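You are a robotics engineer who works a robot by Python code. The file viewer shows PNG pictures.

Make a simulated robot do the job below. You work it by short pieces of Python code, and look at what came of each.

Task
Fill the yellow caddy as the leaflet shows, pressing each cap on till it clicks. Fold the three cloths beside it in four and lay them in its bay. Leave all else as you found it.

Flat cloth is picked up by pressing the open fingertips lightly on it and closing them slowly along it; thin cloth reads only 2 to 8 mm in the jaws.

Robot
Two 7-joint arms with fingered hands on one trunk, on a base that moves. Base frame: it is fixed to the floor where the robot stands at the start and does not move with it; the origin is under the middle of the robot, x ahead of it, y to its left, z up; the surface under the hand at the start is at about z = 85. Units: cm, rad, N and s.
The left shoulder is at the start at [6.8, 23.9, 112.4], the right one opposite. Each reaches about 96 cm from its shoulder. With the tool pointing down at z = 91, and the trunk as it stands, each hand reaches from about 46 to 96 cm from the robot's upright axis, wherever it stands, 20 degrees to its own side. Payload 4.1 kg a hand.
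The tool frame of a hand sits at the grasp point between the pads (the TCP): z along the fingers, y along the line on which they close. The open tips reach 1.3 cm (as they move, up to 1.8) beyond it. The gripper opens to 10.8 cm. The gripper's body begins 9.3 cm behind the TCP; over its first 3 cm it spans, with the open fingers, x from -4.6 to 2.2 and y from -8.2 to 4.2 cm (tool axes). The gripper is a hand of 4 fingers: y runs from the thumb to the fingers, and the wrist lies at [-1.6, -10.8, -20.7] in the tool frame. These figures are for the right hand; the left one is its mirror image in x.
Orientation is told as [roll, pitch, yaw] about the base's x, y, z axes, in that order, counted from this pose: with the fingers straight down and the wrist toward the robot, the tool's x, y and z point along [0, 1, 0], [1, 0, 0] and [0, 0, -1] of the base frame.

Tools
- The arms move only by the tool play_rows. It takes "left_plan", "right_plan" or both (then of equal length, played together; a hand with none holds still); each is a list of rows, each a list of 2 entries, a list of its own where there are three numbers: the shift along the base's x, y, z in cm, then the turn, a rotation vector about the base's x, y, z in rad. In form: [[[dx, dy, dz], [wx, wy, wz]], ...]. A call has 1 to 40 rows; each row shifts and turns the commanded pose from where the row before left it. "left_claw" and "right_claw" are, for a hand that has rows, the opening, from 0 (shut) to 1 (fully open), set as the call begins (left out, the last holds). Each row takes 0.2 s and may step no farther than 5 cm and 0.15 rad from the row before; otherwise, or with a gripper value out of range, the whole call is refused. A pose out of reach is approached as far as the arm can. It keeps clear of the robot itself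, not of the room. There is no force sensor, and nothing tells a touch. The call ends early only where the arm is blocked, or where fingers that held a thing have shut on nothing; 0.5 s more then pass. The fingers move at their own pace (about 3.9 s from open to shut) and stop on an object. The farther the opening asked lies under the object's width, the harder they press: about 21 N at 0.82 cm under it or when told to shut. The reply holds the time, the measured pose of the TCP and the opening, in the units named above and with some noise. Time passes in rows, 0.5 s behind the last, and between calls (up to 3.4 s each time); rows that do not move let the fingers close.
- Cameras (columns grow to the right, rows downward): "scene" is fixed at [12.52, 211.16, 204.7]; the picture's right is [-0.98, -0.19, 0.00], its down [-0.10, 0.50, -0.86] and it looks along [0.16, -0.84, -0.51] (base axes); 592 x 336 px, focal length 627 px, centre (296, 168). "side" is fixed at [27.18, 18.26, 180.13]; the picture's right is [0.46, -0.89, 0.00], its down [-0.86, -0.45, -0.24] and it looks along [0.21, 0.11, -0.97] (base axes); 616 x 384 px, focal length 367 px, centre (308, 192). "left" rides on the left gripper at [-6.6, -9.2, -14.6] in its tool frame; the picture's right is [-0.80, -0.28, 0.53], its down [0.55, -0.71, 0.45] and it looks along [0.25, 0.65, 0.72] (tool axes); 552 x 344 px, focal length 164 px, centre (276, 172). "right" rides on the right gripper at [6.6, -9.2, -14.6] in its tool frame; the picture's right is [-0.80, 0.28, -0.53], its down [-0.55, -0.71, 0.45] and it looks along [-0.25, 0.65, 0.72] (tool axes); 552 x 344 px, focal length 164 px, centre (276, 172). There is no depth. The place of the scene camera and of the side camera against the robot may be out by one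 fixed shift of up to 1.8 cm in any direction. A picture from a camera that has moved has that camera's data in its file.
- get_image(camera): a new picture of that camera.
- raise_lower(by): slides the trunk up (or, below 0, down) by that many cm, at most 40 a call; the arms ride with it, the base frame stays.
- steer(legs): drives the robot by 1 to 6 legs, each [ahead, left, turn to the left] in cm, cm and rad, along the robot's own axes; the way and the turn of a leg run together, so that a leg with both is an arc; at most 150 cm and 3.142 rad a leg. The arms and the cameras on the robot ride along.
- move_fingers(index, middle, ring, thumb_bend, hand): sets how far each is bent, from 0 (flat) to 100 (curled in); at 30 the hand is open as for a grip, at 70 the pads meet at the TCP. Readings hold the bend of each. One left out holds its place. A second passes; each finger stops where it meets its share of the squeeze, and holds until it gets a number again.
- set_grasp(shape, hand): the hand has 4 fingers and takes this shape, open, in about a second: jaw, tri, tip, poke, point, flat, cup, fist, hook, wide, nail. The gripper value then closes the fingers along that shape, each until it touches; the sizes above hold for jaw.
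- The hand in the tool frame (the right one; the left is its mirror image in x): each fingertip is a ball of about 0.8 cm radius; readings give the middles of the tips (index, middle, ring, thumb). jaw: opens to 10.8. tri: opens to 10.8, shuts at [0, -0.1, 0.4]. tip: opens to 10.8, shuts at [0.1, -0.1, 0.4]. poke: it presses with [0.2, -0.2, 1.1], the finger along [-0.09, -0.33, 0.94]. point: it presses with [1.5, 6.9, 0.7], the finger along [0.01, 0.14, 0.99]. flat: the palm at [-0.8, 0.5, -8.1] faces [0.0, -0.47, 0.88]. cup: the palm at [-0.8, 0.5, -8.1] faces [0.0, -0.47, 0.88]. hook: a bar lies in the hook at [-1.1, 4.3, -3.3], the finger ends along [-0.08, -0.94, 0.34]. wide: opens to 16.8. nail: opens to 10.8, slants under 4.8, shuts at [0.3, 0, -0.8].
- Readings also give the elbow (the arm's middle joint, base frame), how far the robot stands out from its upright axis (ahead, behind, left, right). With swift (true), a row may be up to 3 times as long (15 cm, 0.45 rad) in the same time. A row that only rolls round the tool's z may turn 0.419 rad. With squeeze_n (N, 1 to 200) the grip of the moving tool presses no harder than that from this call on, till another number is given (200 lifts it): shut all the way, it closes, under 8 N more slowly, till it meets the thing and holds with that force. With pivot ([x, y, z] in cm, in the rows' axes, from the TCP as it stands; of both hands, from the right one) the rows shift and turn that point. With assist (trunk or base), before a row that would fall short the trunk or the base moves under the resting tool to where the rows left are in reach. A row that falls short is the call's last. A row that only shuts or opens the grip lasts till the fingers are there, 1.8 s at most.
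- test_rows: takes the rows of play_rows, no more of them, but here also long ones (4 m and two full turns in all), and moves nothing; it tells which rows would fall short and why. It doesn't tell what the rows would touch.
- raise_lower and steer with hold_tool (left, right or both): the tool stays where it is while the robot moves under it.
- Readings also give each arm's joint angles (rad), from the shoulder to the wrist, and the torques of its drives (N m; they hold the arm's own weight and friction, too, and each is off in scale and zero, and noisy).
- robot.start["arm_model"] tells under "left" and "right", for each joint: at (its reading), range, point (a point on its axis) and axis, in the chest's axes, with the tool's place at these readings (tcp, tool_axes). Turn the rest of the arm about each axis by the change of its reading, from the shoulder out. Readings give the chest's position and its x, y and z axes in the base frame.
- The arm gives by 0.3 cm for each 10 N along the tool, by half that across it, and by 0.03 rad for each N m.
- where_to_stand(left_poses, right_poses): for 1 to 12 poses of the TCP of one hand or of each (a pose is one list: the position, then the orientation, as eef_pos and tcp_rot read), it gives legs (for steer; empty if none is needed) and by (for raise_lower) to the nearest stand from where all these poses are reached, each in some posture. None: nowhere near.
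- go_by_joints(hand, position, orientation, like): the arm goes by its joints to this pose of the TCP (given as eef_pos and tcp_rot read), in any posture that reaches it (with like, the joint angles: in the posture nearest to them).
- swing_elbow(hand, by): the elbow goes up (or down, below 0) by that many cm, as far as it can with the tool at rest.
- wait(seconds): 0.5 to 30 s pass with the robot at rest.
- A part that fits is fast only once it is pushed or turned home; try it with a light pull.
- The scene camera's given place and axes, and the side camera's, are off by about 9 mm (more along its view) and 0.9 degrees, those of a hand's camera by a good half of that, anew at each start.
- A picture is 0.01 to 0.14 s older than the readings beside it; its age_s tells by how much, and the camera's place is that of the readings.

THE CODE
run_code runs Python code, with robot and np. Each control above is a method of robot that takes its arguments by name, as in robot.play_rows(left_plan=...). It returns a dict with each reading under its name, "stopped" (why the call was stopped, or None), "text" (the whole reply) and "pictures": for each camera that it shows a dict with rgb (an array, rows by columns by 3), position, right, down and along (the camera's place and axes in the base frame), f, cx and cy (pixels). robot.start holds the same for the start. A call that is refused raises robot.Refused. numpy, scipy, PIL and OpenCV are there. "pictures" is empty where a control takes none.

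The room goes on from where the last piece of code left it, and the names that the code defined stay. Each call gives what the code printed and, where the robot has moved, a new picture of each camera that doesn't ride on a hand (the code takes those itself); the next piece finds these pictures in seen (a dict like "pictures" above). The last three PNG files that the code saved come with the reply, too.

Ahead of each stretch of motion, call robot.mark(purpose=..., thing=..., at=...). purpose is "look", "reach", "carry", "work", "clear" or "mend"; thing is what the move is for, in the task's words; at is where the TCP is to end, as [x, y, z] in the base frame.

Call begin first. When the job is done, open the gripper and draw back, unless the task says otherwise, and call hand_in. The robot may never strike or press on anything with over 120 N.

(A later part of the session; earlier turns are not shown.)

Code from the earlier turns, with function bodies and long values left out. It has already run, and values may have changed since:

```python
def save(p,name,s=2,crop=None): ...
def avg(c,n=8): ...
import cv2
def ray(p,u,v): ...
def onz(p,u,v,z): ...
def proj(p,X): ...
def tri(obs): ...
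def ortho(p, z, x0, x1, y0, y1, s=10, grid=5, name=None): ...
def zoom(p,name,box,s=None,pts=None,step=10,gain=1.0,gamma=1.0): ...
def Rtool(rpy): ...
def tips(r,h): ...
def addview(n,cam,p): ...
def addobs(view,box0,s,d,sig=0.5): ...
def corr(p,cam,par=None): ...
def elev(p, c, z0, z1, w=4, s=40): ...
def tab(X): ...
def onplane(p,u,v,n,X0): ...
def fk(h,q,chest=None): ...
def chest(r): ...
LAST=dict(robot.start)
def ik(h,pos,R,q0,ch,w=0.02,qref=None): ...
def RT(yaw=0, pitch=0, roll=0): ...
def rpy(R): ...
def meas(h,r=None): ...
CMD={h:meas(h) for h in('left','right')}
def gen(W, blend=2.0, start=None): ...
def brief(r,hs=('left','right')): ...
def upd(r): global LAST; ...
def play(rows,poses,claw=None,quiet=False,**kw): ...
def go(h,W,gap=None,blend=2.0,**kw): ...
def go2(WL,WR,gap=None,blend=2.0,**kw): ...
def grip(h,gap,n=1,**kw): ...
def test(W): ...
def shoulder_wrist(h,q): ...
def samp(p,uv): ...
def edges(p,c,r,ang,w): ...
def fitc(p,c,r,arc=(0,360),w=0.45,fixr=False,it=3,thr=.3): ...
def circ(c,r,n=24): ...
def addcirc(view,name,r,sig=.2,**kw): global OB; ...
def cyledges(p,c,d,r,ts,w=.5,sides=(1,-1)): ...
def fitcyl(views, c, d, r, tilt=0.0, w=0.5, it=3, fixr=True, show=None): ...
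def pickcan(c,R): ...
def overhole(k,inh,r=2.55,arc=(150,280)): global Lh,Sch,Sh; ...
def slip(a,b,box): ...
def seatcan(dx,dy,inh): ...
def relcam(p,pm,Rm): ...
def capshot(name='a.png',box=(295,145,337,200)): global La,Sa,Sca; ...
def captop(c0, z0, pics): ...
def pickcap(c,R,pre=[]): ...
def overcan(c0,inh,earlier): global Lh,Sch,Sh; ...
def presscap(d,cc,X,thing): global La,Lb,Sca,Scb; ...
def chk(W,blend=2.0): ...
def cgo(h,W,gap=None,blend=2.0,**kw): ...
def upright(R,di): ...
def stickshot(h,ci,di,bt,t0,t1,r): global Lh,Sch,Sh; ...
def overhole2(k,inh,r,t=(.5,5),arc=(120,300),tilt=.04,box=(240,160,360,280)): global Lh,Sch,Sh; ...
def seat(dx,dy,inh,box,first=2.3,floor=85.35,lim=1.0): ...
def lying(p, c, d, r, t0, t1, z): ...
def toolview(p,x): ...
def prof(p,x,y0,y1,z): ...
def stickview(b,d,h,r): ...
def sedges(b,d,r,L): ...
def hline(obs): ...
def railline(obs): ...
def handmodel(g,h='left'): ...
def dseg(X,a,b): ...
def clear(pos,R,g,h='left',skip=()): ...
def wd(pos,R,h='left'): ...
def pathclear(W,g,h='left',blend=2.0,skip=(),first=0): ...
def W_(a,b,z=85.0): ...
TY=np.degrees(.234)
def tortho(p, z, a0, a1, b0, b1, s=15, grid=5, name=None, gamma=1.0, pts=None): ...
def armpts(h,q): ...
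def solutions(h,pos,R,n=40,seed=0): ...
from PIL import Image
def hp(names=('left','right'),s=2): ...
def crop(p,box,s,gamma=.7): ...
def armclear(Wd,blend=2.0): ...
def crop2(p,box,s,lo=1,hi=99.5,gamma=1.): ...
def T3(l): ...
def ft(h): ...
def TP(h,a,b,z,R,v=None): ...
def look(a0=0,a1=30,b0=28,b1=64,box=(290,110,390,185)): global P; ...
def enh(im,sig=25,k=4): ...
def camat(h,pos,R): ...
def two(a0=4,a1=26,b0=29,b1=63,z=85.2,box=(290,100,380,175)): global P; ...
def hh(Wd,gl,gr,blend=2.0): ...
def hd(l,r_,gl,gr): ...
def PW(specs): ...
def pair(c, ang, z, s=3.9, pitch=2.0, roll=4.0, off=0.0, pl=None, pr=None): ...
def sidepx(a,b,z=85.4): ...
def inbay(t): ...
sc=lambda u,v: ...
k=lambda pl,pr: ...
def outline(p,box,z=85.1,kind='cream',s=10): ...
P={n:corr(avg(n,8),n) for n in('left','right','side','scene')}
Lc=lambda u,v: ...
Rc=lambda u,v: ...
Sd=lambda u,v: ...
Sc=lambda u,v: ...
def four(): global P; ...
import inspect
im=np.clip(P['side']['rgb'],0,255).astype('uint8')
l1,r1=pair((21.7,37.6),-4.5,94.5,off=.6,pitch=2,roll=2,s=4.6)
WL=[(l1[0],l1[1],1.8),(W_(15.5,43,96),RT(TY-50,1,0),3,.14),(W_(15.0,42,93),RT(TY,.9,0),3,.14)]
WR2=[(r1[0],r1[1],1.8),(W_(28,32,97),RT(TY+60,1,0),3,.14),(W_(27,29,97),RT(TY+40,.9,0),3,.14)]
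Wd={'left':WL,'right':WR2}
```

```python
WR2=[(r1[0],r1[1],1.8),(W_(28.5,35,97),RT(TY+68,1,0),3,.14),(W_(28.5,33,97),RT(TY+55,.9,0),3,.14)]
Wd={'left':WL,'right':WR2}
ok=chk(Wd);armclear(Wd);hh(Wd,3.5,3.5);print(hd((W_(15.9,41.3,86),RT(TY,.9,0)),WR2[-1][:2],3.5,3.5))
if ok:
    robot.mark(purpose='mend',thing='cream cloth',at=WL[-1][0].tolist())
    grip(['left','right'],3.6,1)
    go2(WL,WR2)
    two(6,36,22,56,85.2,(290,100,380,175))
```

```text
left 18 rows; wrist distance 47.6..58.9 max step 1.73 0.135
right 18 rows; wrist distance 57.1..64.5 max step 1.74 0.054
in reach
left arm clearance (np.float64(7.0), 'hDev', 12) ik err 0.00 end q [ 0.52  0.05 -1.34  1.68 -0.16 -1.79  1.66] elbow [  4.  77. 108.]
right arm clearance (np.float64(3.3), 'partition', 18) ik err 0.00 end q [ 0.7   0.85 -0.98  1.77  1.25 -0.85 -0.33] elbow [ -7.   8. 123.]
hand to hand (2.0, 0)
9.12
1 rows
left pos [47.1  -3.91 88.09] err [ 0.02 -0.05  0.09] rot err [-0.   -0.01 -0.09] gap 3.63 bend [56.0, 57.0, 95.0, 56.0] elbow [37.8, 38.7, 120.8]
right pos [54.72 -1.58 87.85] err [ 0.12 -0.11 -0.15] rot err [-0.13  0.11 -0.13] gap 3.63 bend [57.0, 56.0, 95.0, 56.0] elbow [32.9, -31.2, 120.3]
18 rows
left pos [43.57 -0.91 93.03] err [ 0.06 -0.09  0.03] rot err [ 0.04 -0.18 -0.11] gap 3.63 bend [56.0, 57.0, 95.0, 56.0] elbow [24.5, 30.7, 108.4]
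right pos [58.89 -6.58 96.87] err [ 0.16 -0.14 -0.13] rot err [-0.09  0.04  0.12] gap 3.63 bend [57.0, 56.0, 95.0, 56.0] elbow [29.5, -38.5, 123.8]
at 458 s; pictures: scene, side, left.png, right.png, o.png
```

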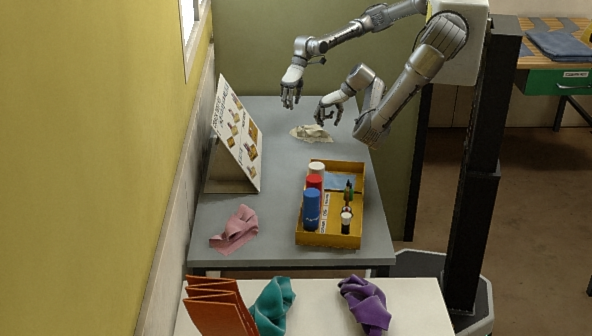

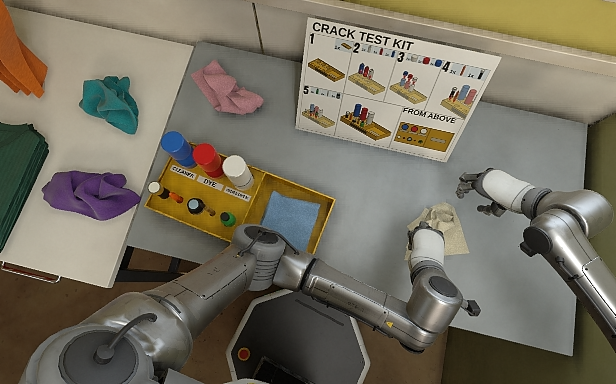

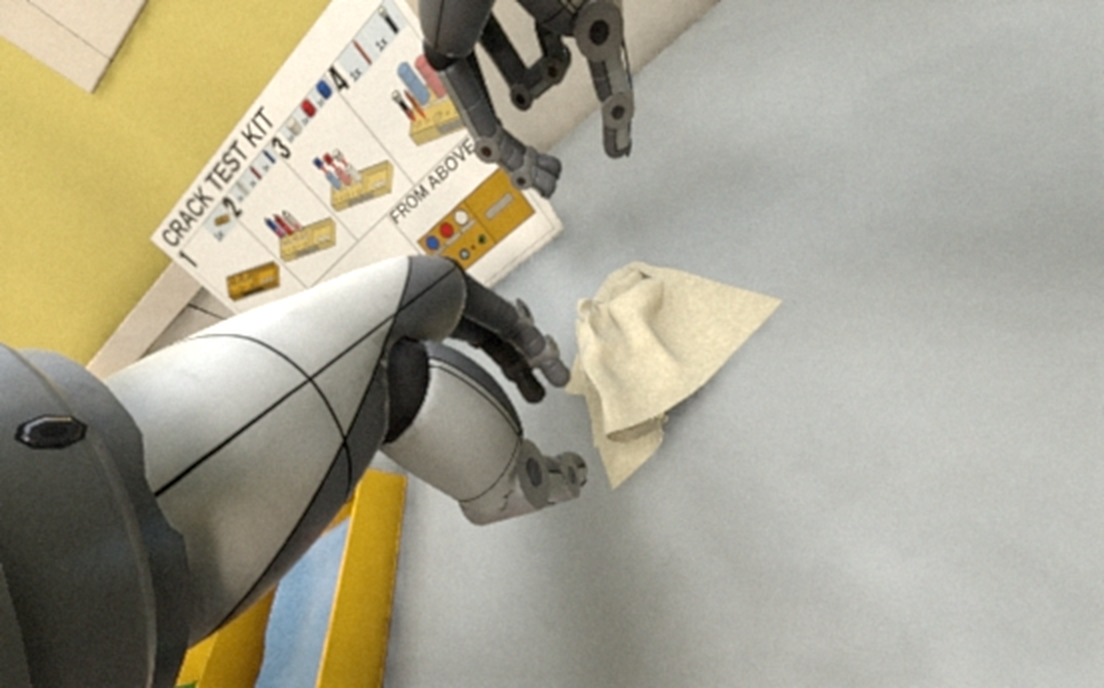

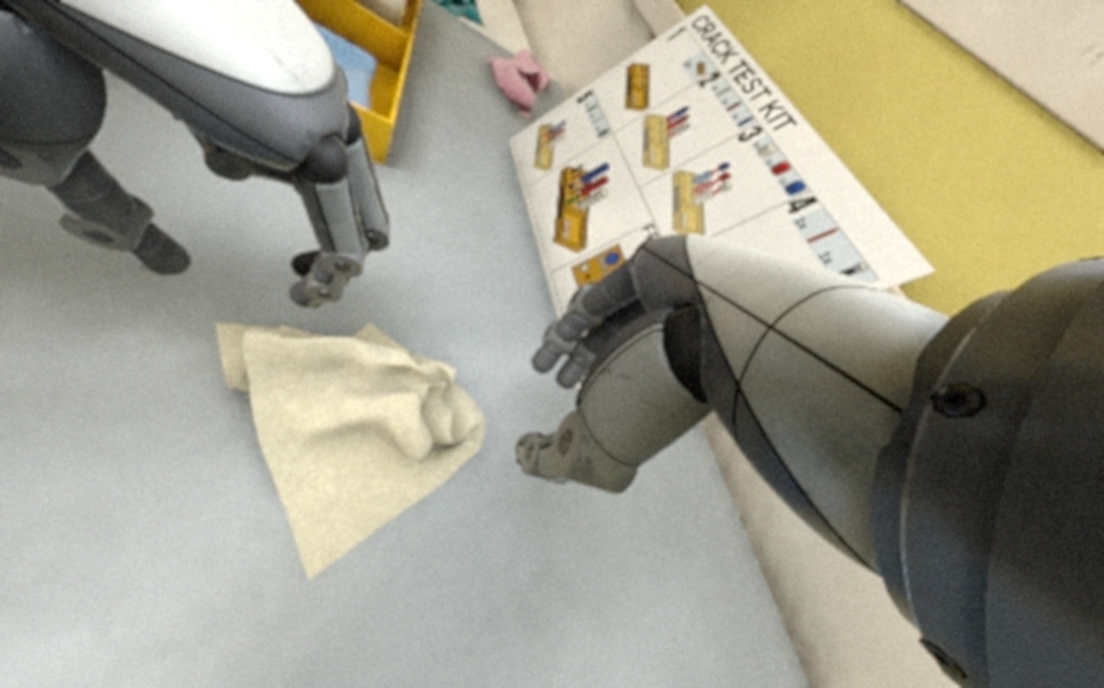

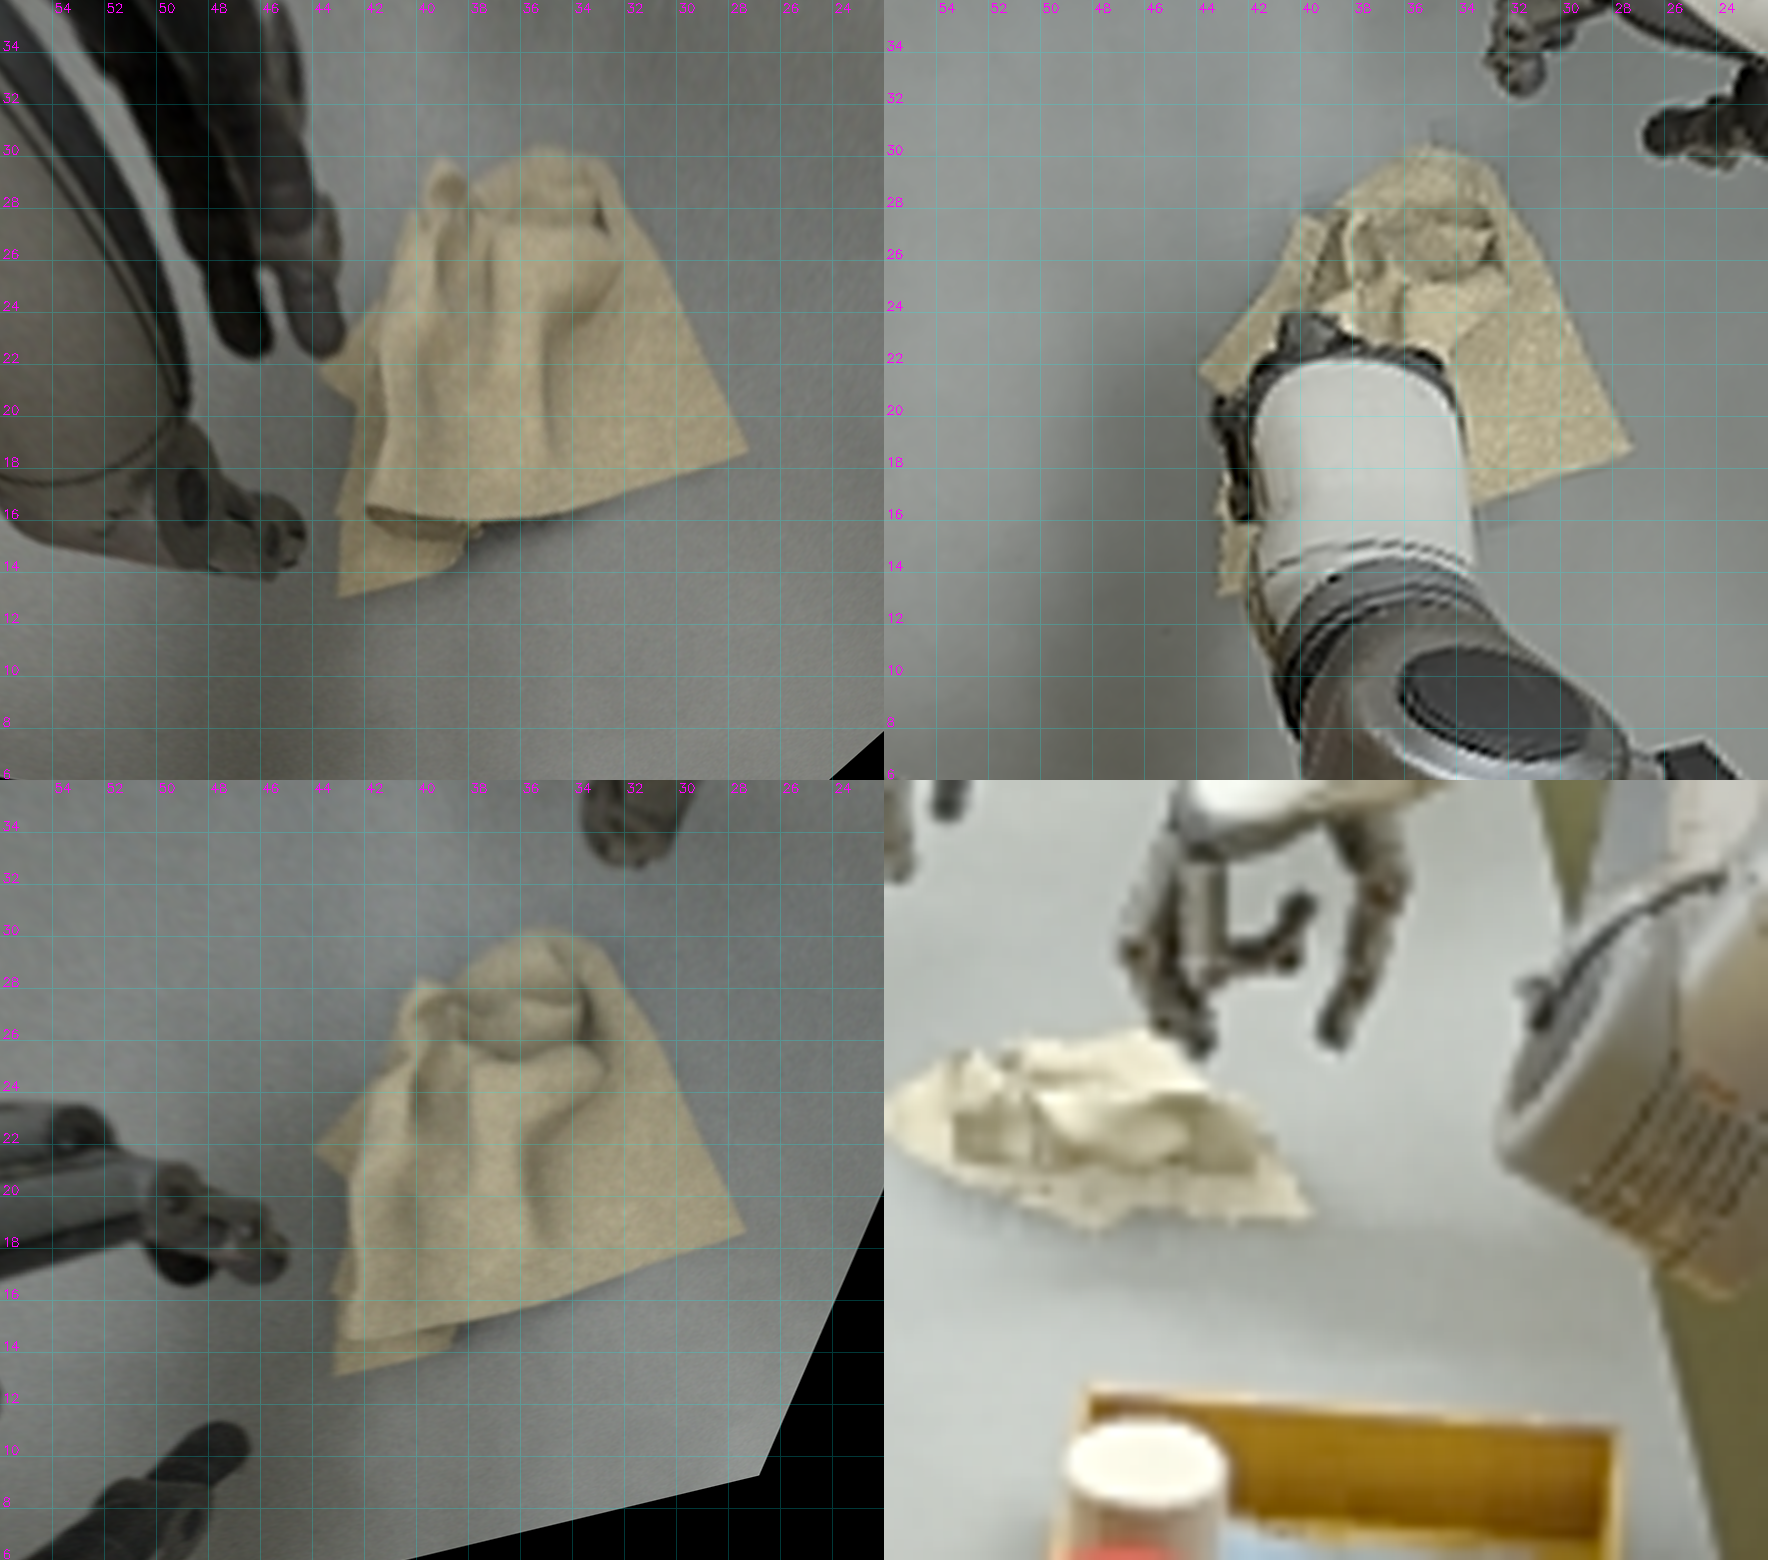

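```python
def dn(ang): a=np.radians(ang);return np.array([np.cos(a),np.sin(a)]),np.array([-np.sin(a),np.cos(a)])
def th(h): return np.array(LAST[h+'_fingertips'])[3]
print(LAST['left_fingertips'],LAST['right_fingertips'])
Image.fromarray(np.hstack([tortho(P['left'],85.15,10,26,24,46,44,1,gamma=.7),tortho(P['right'],85.15,10,26,24,46,44,1,gamma=.7)])).save('o.png')
for ya in (15,21,30):
    d,n=dn(21);cR=np.array([18.7,27.3]);t=cR+1.2*d+1.7*n
    Rr=RT(TY+ya,.9,0);pr=W_(*t,0)-Rr@th('right');pr[2]=86.0
    Rl=RT(TY,24,0);pl=TP('left',14.0,42.0,85.7,Rl,th('left'))
    WL=[(pl+[0,0,3],Rl,2),(pl,None,1)];WR2=[(pr+[0,0,4],Rr,2.5),(pr,None,1.2)]
    Wd={'left':WL,'right':WR2};print(ya,tab(pr).round(2),tab(pl).round(2));armclear(Wd);hh(Wd,3.6,3.6)
```

```text
[[-0.82, 2.61, 0.33], [0.97, 2.72, 0.41], [2.74, -0.77, -6.01], [0.22, -2.72, 0.39]] [[0.84, 2.41, 0.45], [-0.94, 2.59, 0.46], [-2.73, -0.83, -6.03], [-0.11, -2.62, 0.27]]
15 [21.71 30.1  86.  ] [16.33 41.78 87.16]
left arm clearance (np.float64(6.3), 'rimlevel', 12) ik err 0.00 end q [ 0.51  0.02 -1.6   1.34 -0.5  -1.68  1.95] elbow [  2.  76. 108.]
right arm clearance (np.float64(3.0), 'partition', 2) ik err 0.00 end q [ 0.22  0.66 -0.79  1.79  0.35 -0.84  0.44] elbow [-20.  14. 111.]
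hand to hand (3.6, 11)
21 [21.61 30.36 86.  ] [16.33 41.78 87.16]
left arm clearance (np.float64(6.3), 'rimlevel', 11) ik err 0.00 end q [ 0.51  0.02 -1.6   1.34 -0.5  -1.68  1.95] elbow [  2.  76. 108.]
right arm clearance (np.float64(3.0), 'partition', 2) ik err 0.00 end q [ 0.25  0.7  -0.82  1.79  0.45 -0.8   0.33] elbow [-20.  13. 112.]
hand to hand (4.4, 11)
30 [21.42 30.72 86.  ] [16.33 41.78 87.16]
left arm clearance (np.float64(6.3), 'rimlevel', 10) ik err 0.00 end q [ 0.51  0.02 -1.6   1.34 -0.5  -1.68  1.95] elbow [  2.  76. 108.]
right arm clearance (np.float64(2.9), 'partition', 2) ik err 0.00 end q [ 0.31  0.75 -0.88  1.78  0.61 -0.74  0.16] elbow [-18.  11. 114.]
hand to hand (4.8, 10)
at 458 s; pictures: o.png
```

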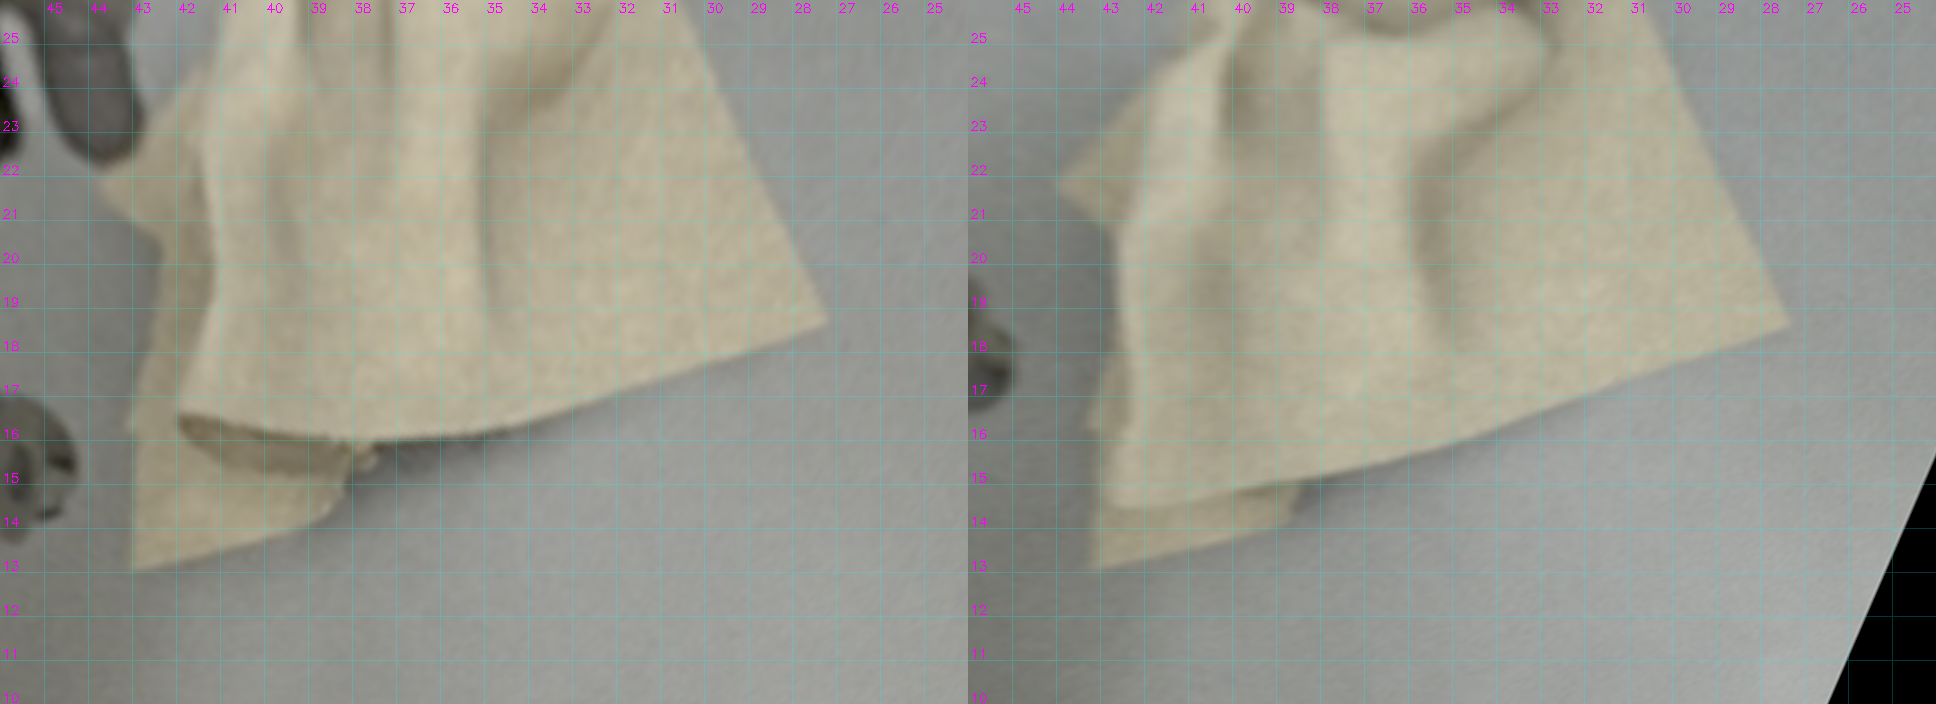

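```python
d,n=dn(23);cR=np.array([18.65,27.3]);t=cR+1.15*d+2.0*n
THL=np.array([.15,-2.7,.35]);THR=np.array([-.1,-2.65,.32])
Rr=RT(TY+23,.9,0);pr=W_(*t,0)-Rr@THR;pr[2]=86.0
Rl=RT(TY-5,24,0);pl=TP('left',14.05,42.05,85.65,Rl,THL)
WL=[(pl+[0,0,2.5],Rl,2),(pl,None,.9)];WR2=[(pr+[0,0,3.5],Rr,2.5),(pr,None,1.1)]
Wd={'left':WL,'right':WR2}
if chk(Wd):
    robot.mark(purpose='mend',thing='cream cloth',at=pr.tolist())
    go2(WL,WR2)
    for h in('left','right'): print(h,tab(tips(LAST,h)).round(2).tolist())
    grip('right',0,1,squeeze_n=7)
    p2=TP('left',13.0,48.0,85.65,Rl,THL)
    robot.mark(purpose='mend',thing='cream cloth',at=p2.tolist())
    go('left',[(p2,None,1.0)])
    two(6,36,22,56,85.2,(290,100,380,175))
```

```text
left 10 rows; wrist distance 53.0..58.0 max step 0.78 0.087
right 10 rows; wrist distance 51.7..57.2 max step 2.24 0.118
in reach
10 rows
left pos [44.81 -0.94 87.32] err [-0.09 -0.14  0.25] rot err [0.24 0.14 0.02] gap 3.63 bend [56.0, 57.0, 95.0, 56.0] elbow [24.0, 30.9, 108.1]
right pos [ 52.43 -10.39  86.36] err [ 0.15 -0.06  0.36] rot err [0.1  0.05 0.09] gap 3.63 bend [57.0, 57.0, 95.0, 56.0] elbow [16.9, -37.5, 113.4]
left [[18.67, 40.54, 88.07], [18.96, 42.31, 88.05], [13.34, 44.56, 92.52], [13.99, 41.99, 85.93]]
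right [[23.35, 32.34, 85.95], [24.21, 30.77, 85.94], [21.68, 27.73, 92.37], [19.09, 29.36, 86.02]]
1 rows
right pos [ 52.44 -10.43  86.45] err [ 0.16 -0.1   0.45] rot err [-0.08 -0.08  0.09] gap 0.0 bend [70.0, 71.0, 98.0, 70.0] elbow [16.9, -37.5, 113.4]
9 rows
left pos [42.44  4.56 87.4 ] err [-0.06 -0.19  0.33] rot err [0.19 0.14 0.11] gap 3.66 bend [56.0, 57.0, 95.0, 56.0] elbow [23.0, 36.5, 107.5]
at 465 s; pictures: scene, side, left.png, right.png, o.png
```

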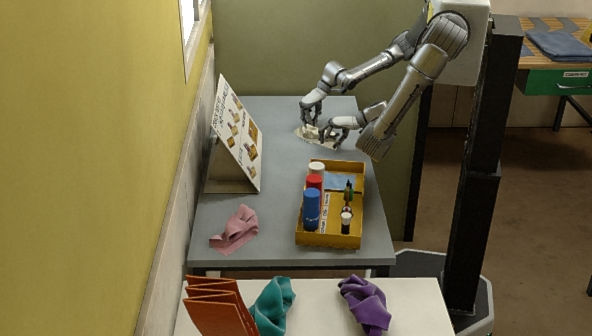

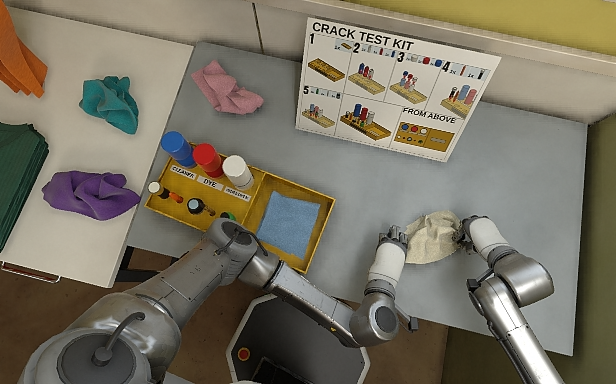

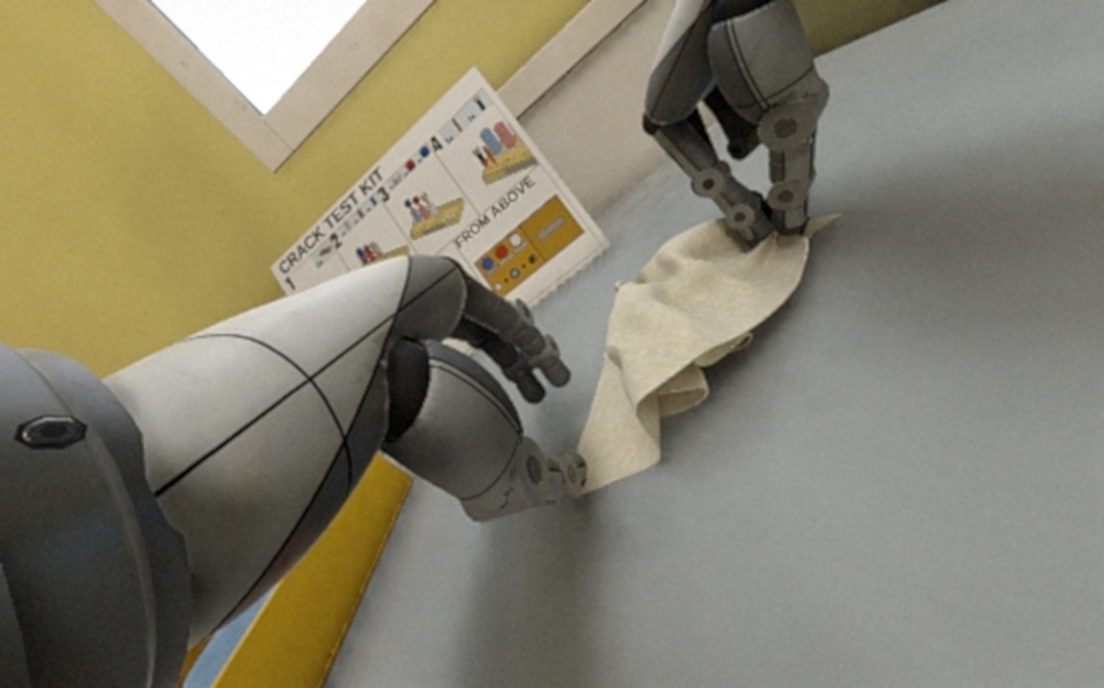

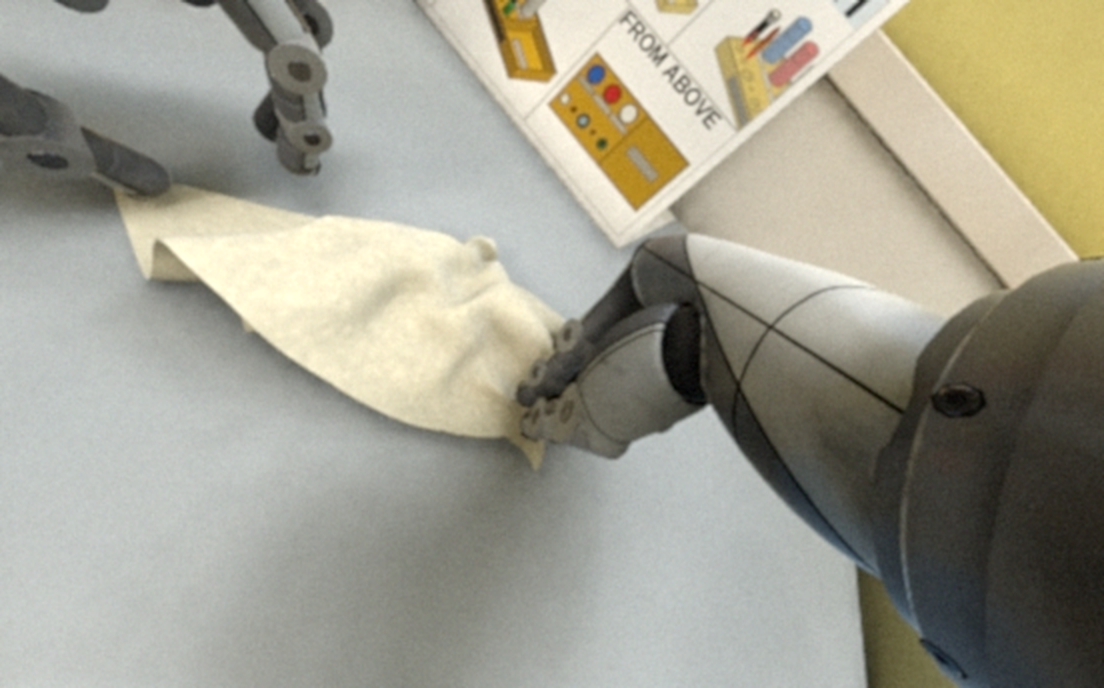

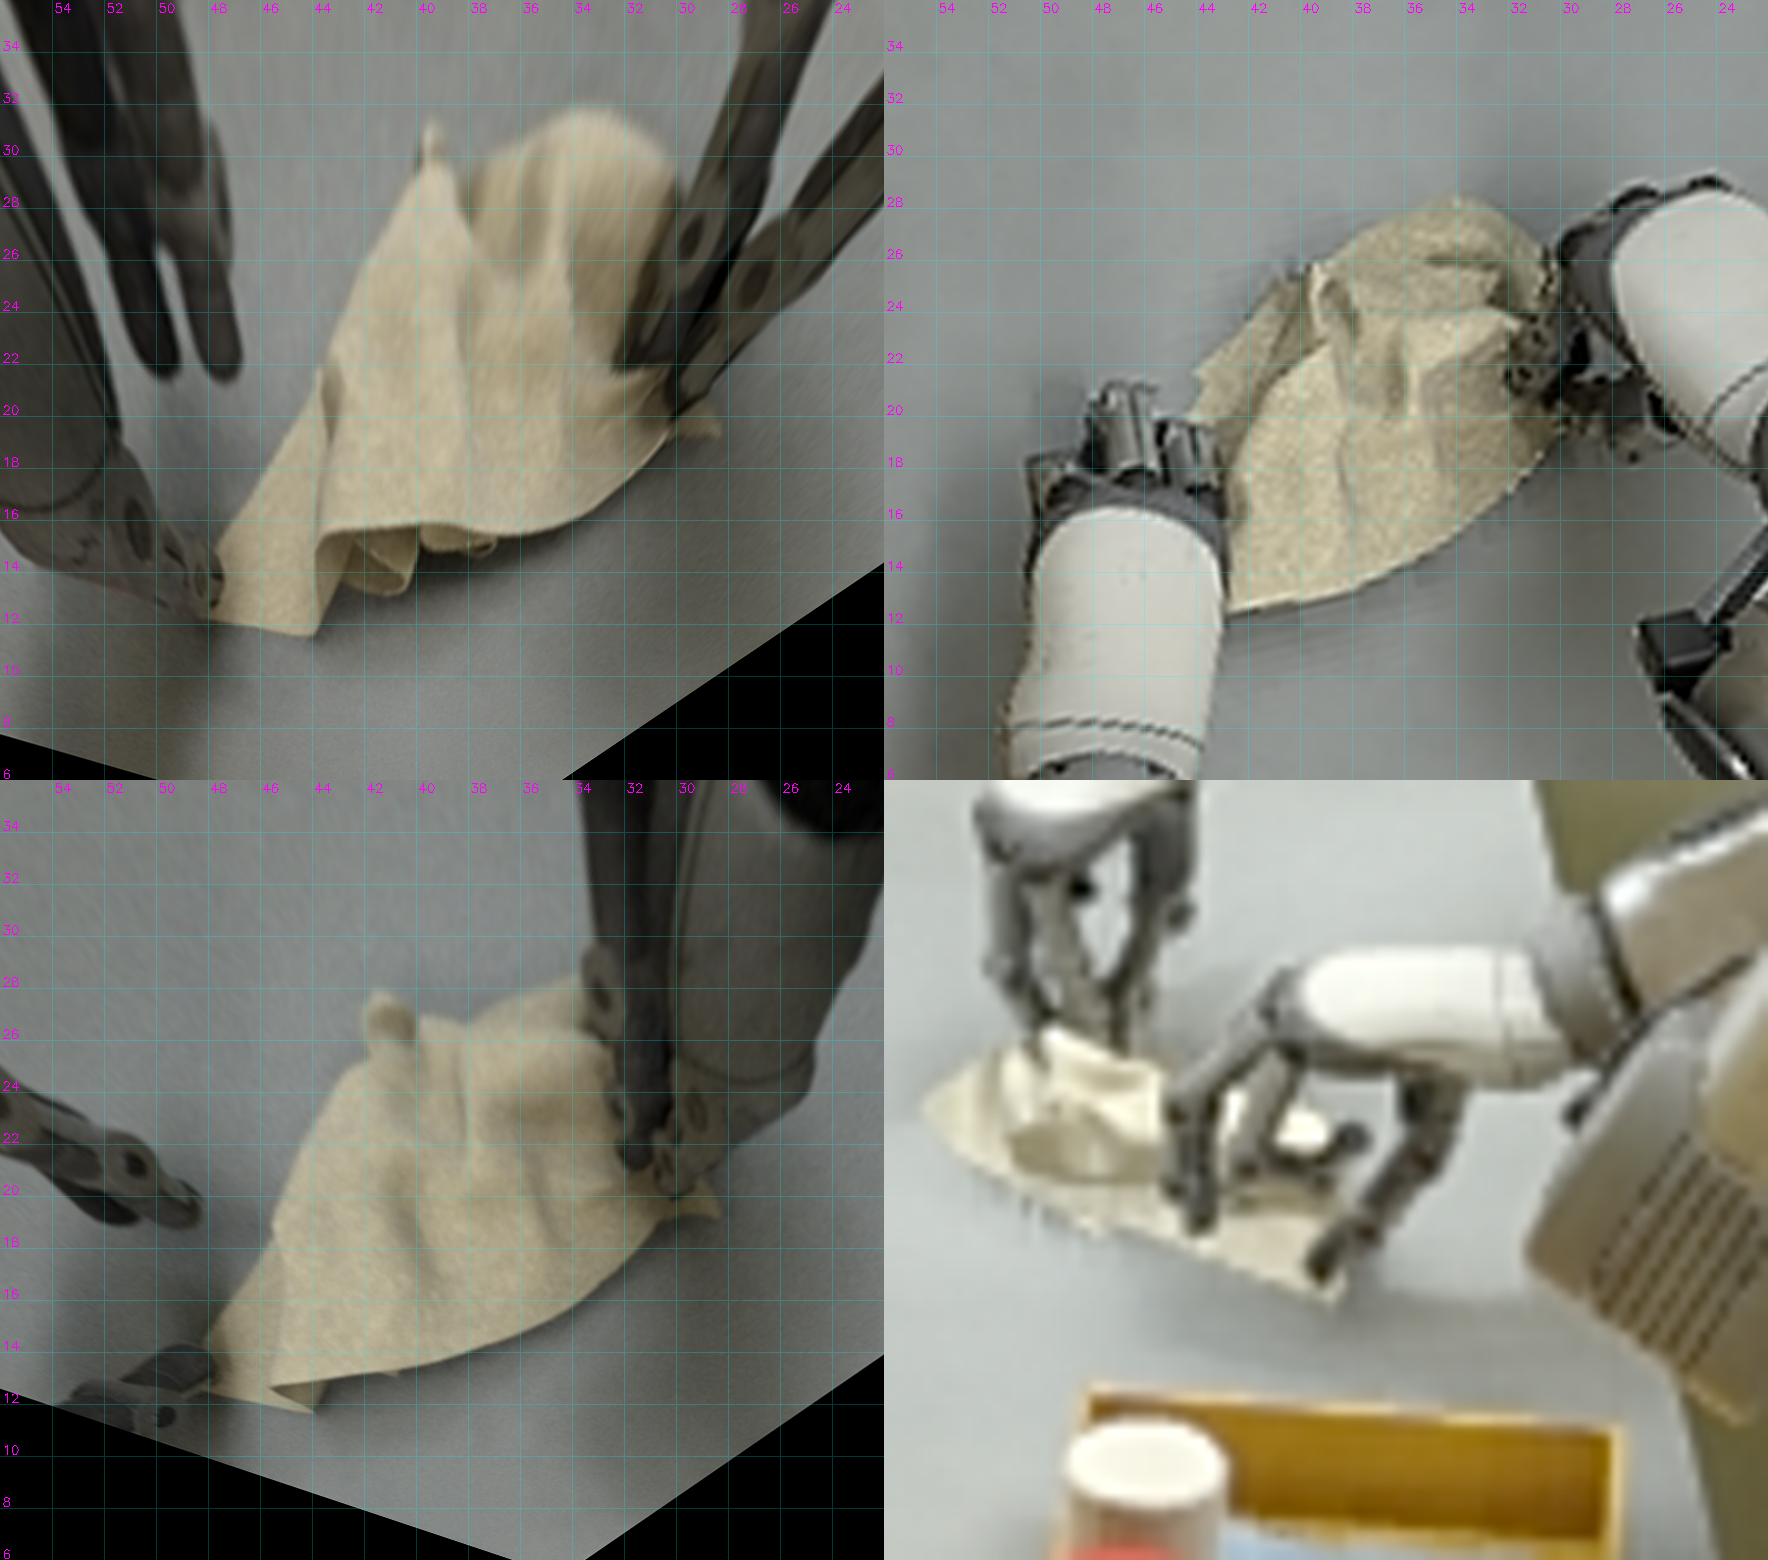

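```python
Rl=RT(TY-36,12,0);p2=TP('left',13.5,50.3,85.67,Rl,THL)
Rm=RT(TY-22,21,0);pm=TP('left',13.4,49.9,85.67,Rm,THL)
WL=[(pm,Rm,1.0,.1),(p2,Rl,1.0,.1)]
if chk({'left':WL}):
    armclear({'left':WL});pathclear(WL,3.6)
    robot.mark(purpose='mend',thing='cream cloth',at=p2.tolist())
    go('left',WL)
    P=hp();print(tab(tips(LAST,'left')).round(2).tolist())
    Image.fromarray(np.hstack([tortho(P['left'],85.15,9,25,38,55,55,1,gamma=.7,pts=tips(LAST,'left')[[0,1,3]]),tortho(P['right'],85.15,9,25,38,55,55,1,gamma=.7,pts=tips(LAST,'left')[[0,1,3]])])).save('o.png')
```

```text
left 8 rows; wrist distance 49.7..54.2 max step 0.41 0.099
in reach
left arm clearance (np.float64(5.3), 'hBrush', 4) ik err 0.00 end q [ 0.68  0.46 -1.75  1.78 -0.34 -1.17  1.73] elbow [ 12.  90. 114.]
least clearance ((np.float64(9.96), 'rim'), 5)
8 rows
left pos [42.42  5.63 86.9 ] err [-0.02 -0.15  0.33] rot err [-0.09  0.07 -0.12] gap 3.77 bend [56.0, 57.0, 95.0, 56.0] elbow [29.5, 45.4, 113.9]
[[17.07, 46.32, 87.12], [18.22, 47.69, 87.06], [15.44, 51.93, 92.61], [13.53, 50.21, 86.07]]
at 467 s; pictures: scene, side, left.png, right.png, o.png
```

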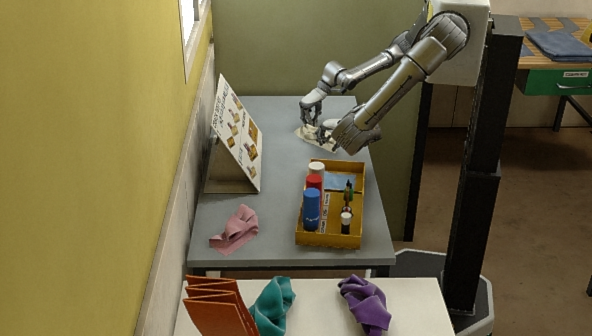

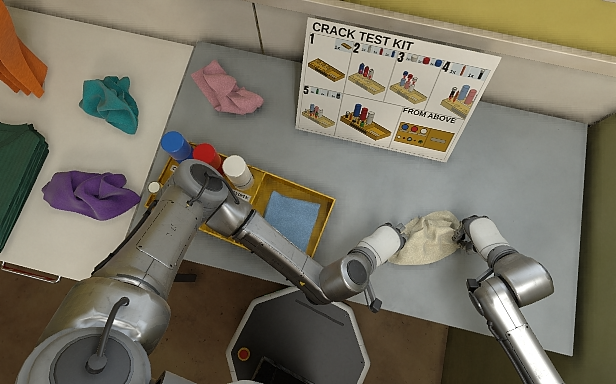

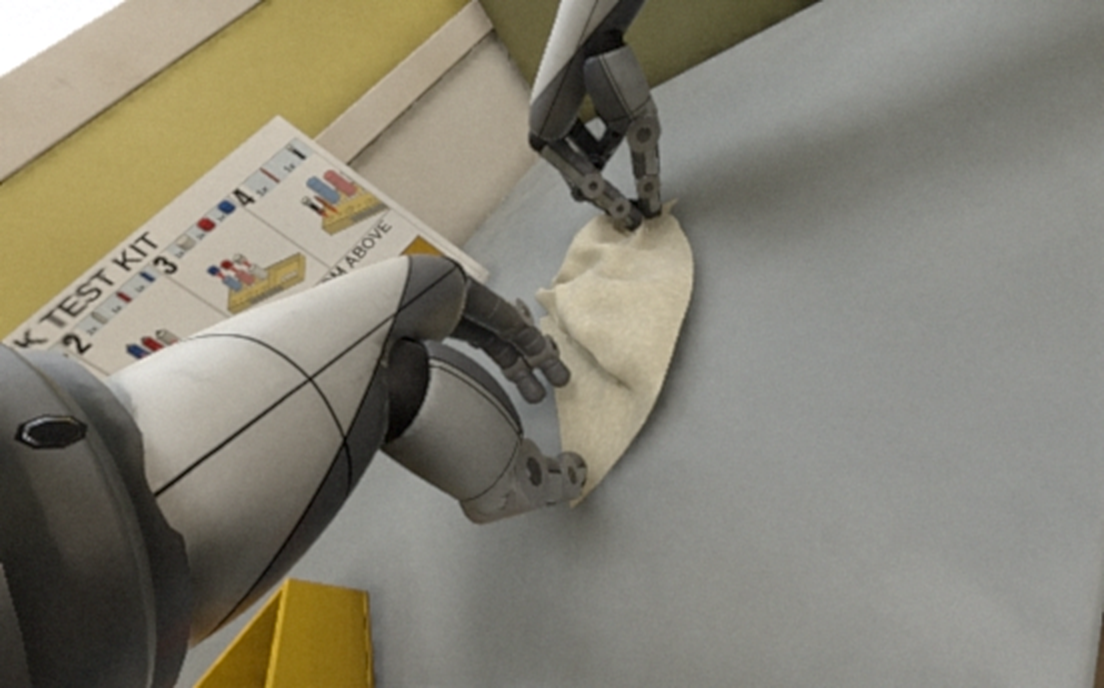

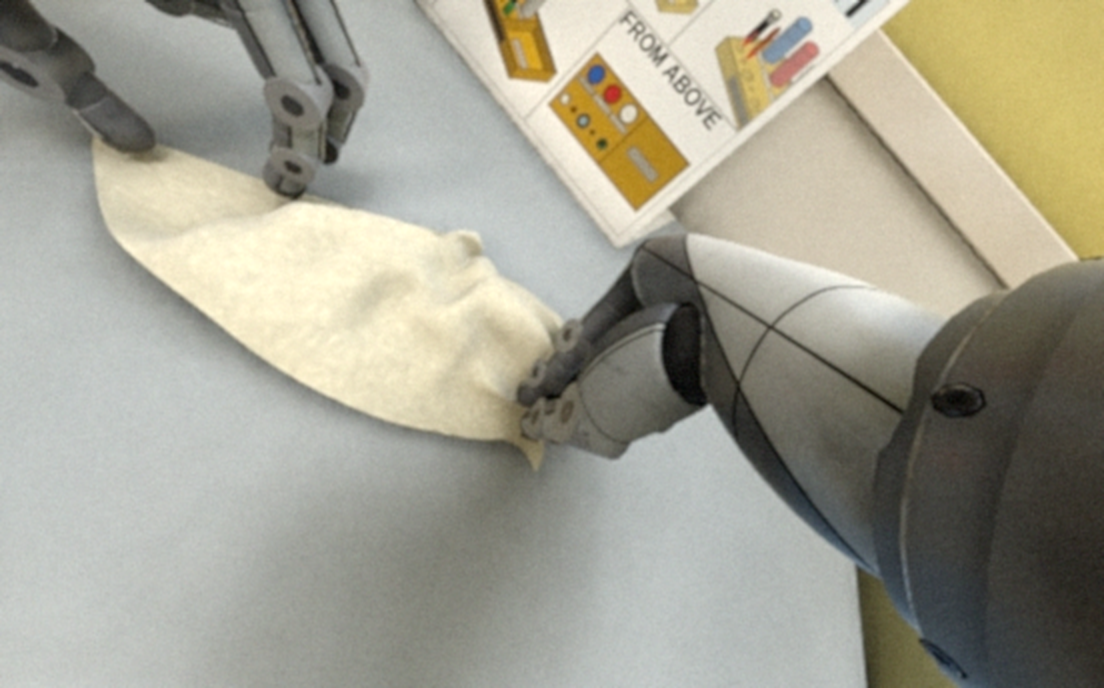

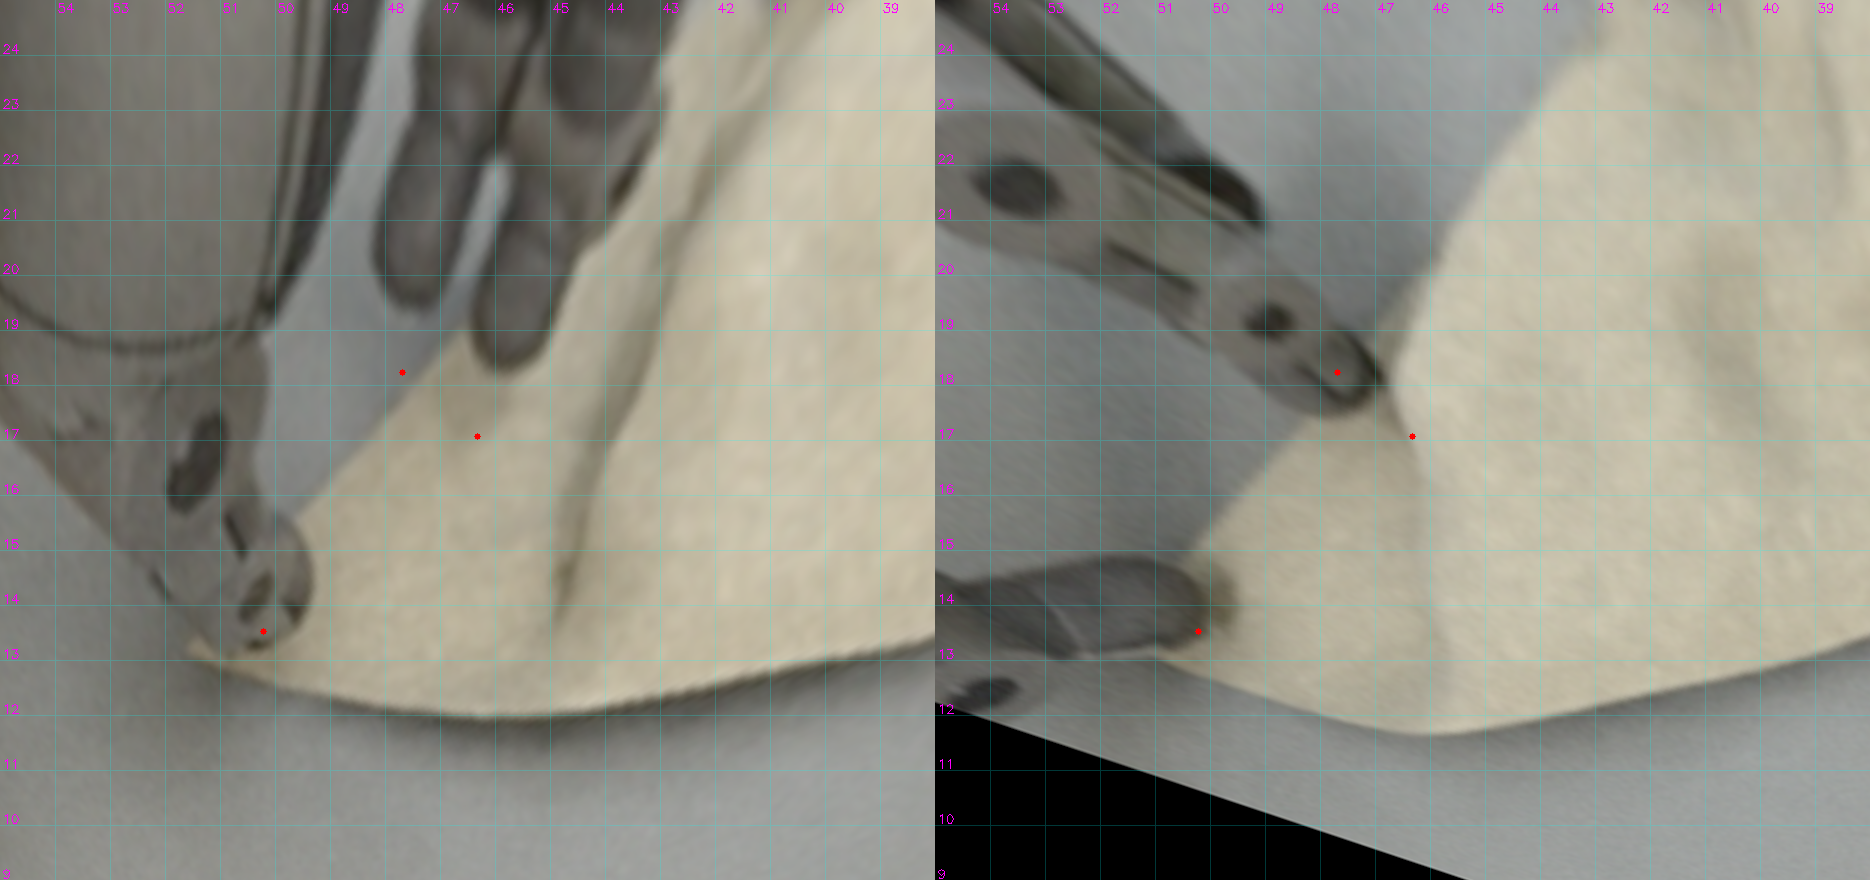

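```python
Rl=RT(TY-52,.9,0);p2=TP('left',13.6,50.2,85.65,Rl,THL);p2[2]=86.02
WL=[(p2,Rl,1.0,.1)]
if chk({'left':WL}):
    armclear({'left':WL})
    robot.mark(purpose='mend',thing='cream cloth',at=p2.tolist())
    go('left',WL);print(tab(tips(LAST,'left')).round(2).tolist())
    grip('left',0,1,squeeze_n=7)
    two(6,36,22,56,85.2,(290,100,380,175))
```

```text
left 6 rows; wrist distance 49.6..51.0 max step 0.24 0.085
in reach
left arm clearance (np.float64(7.3), 'hBrush', 0) ik err 0.00 end q [ 0.85  0.49 -1.82  1.8  -0.03 -0.95  1.51] elbow [ 17.  88. 119.]
6 rows
left pos [42.29  4.89 86.38] err [ 0.03 -0.15  0.36] rot err [ 0.15  0.   -0.14] gap 3.77 bend [57.0, 57.0, 95.0, 56.0] elbow [34.6, 44.8, 118.8]
[[16.09, 45.27, 86.08], [17.47, 46.46, 86.02], [16.76, 50.18, 92.38], [13.59, 50.15, 86.01]]
1 rows
left pos [42.32  4.86 86.46] err [ 0.06 -0.18  0.44] rot err [ 0.06  0.08 -0.2 ] gap 0.0 bend [70.0, 71.0, 99.0, 70.0] elbow [34.7, 44.8, 118.9]
at 471 s; pictures: scene, side, left.png, right.png, o.png
```

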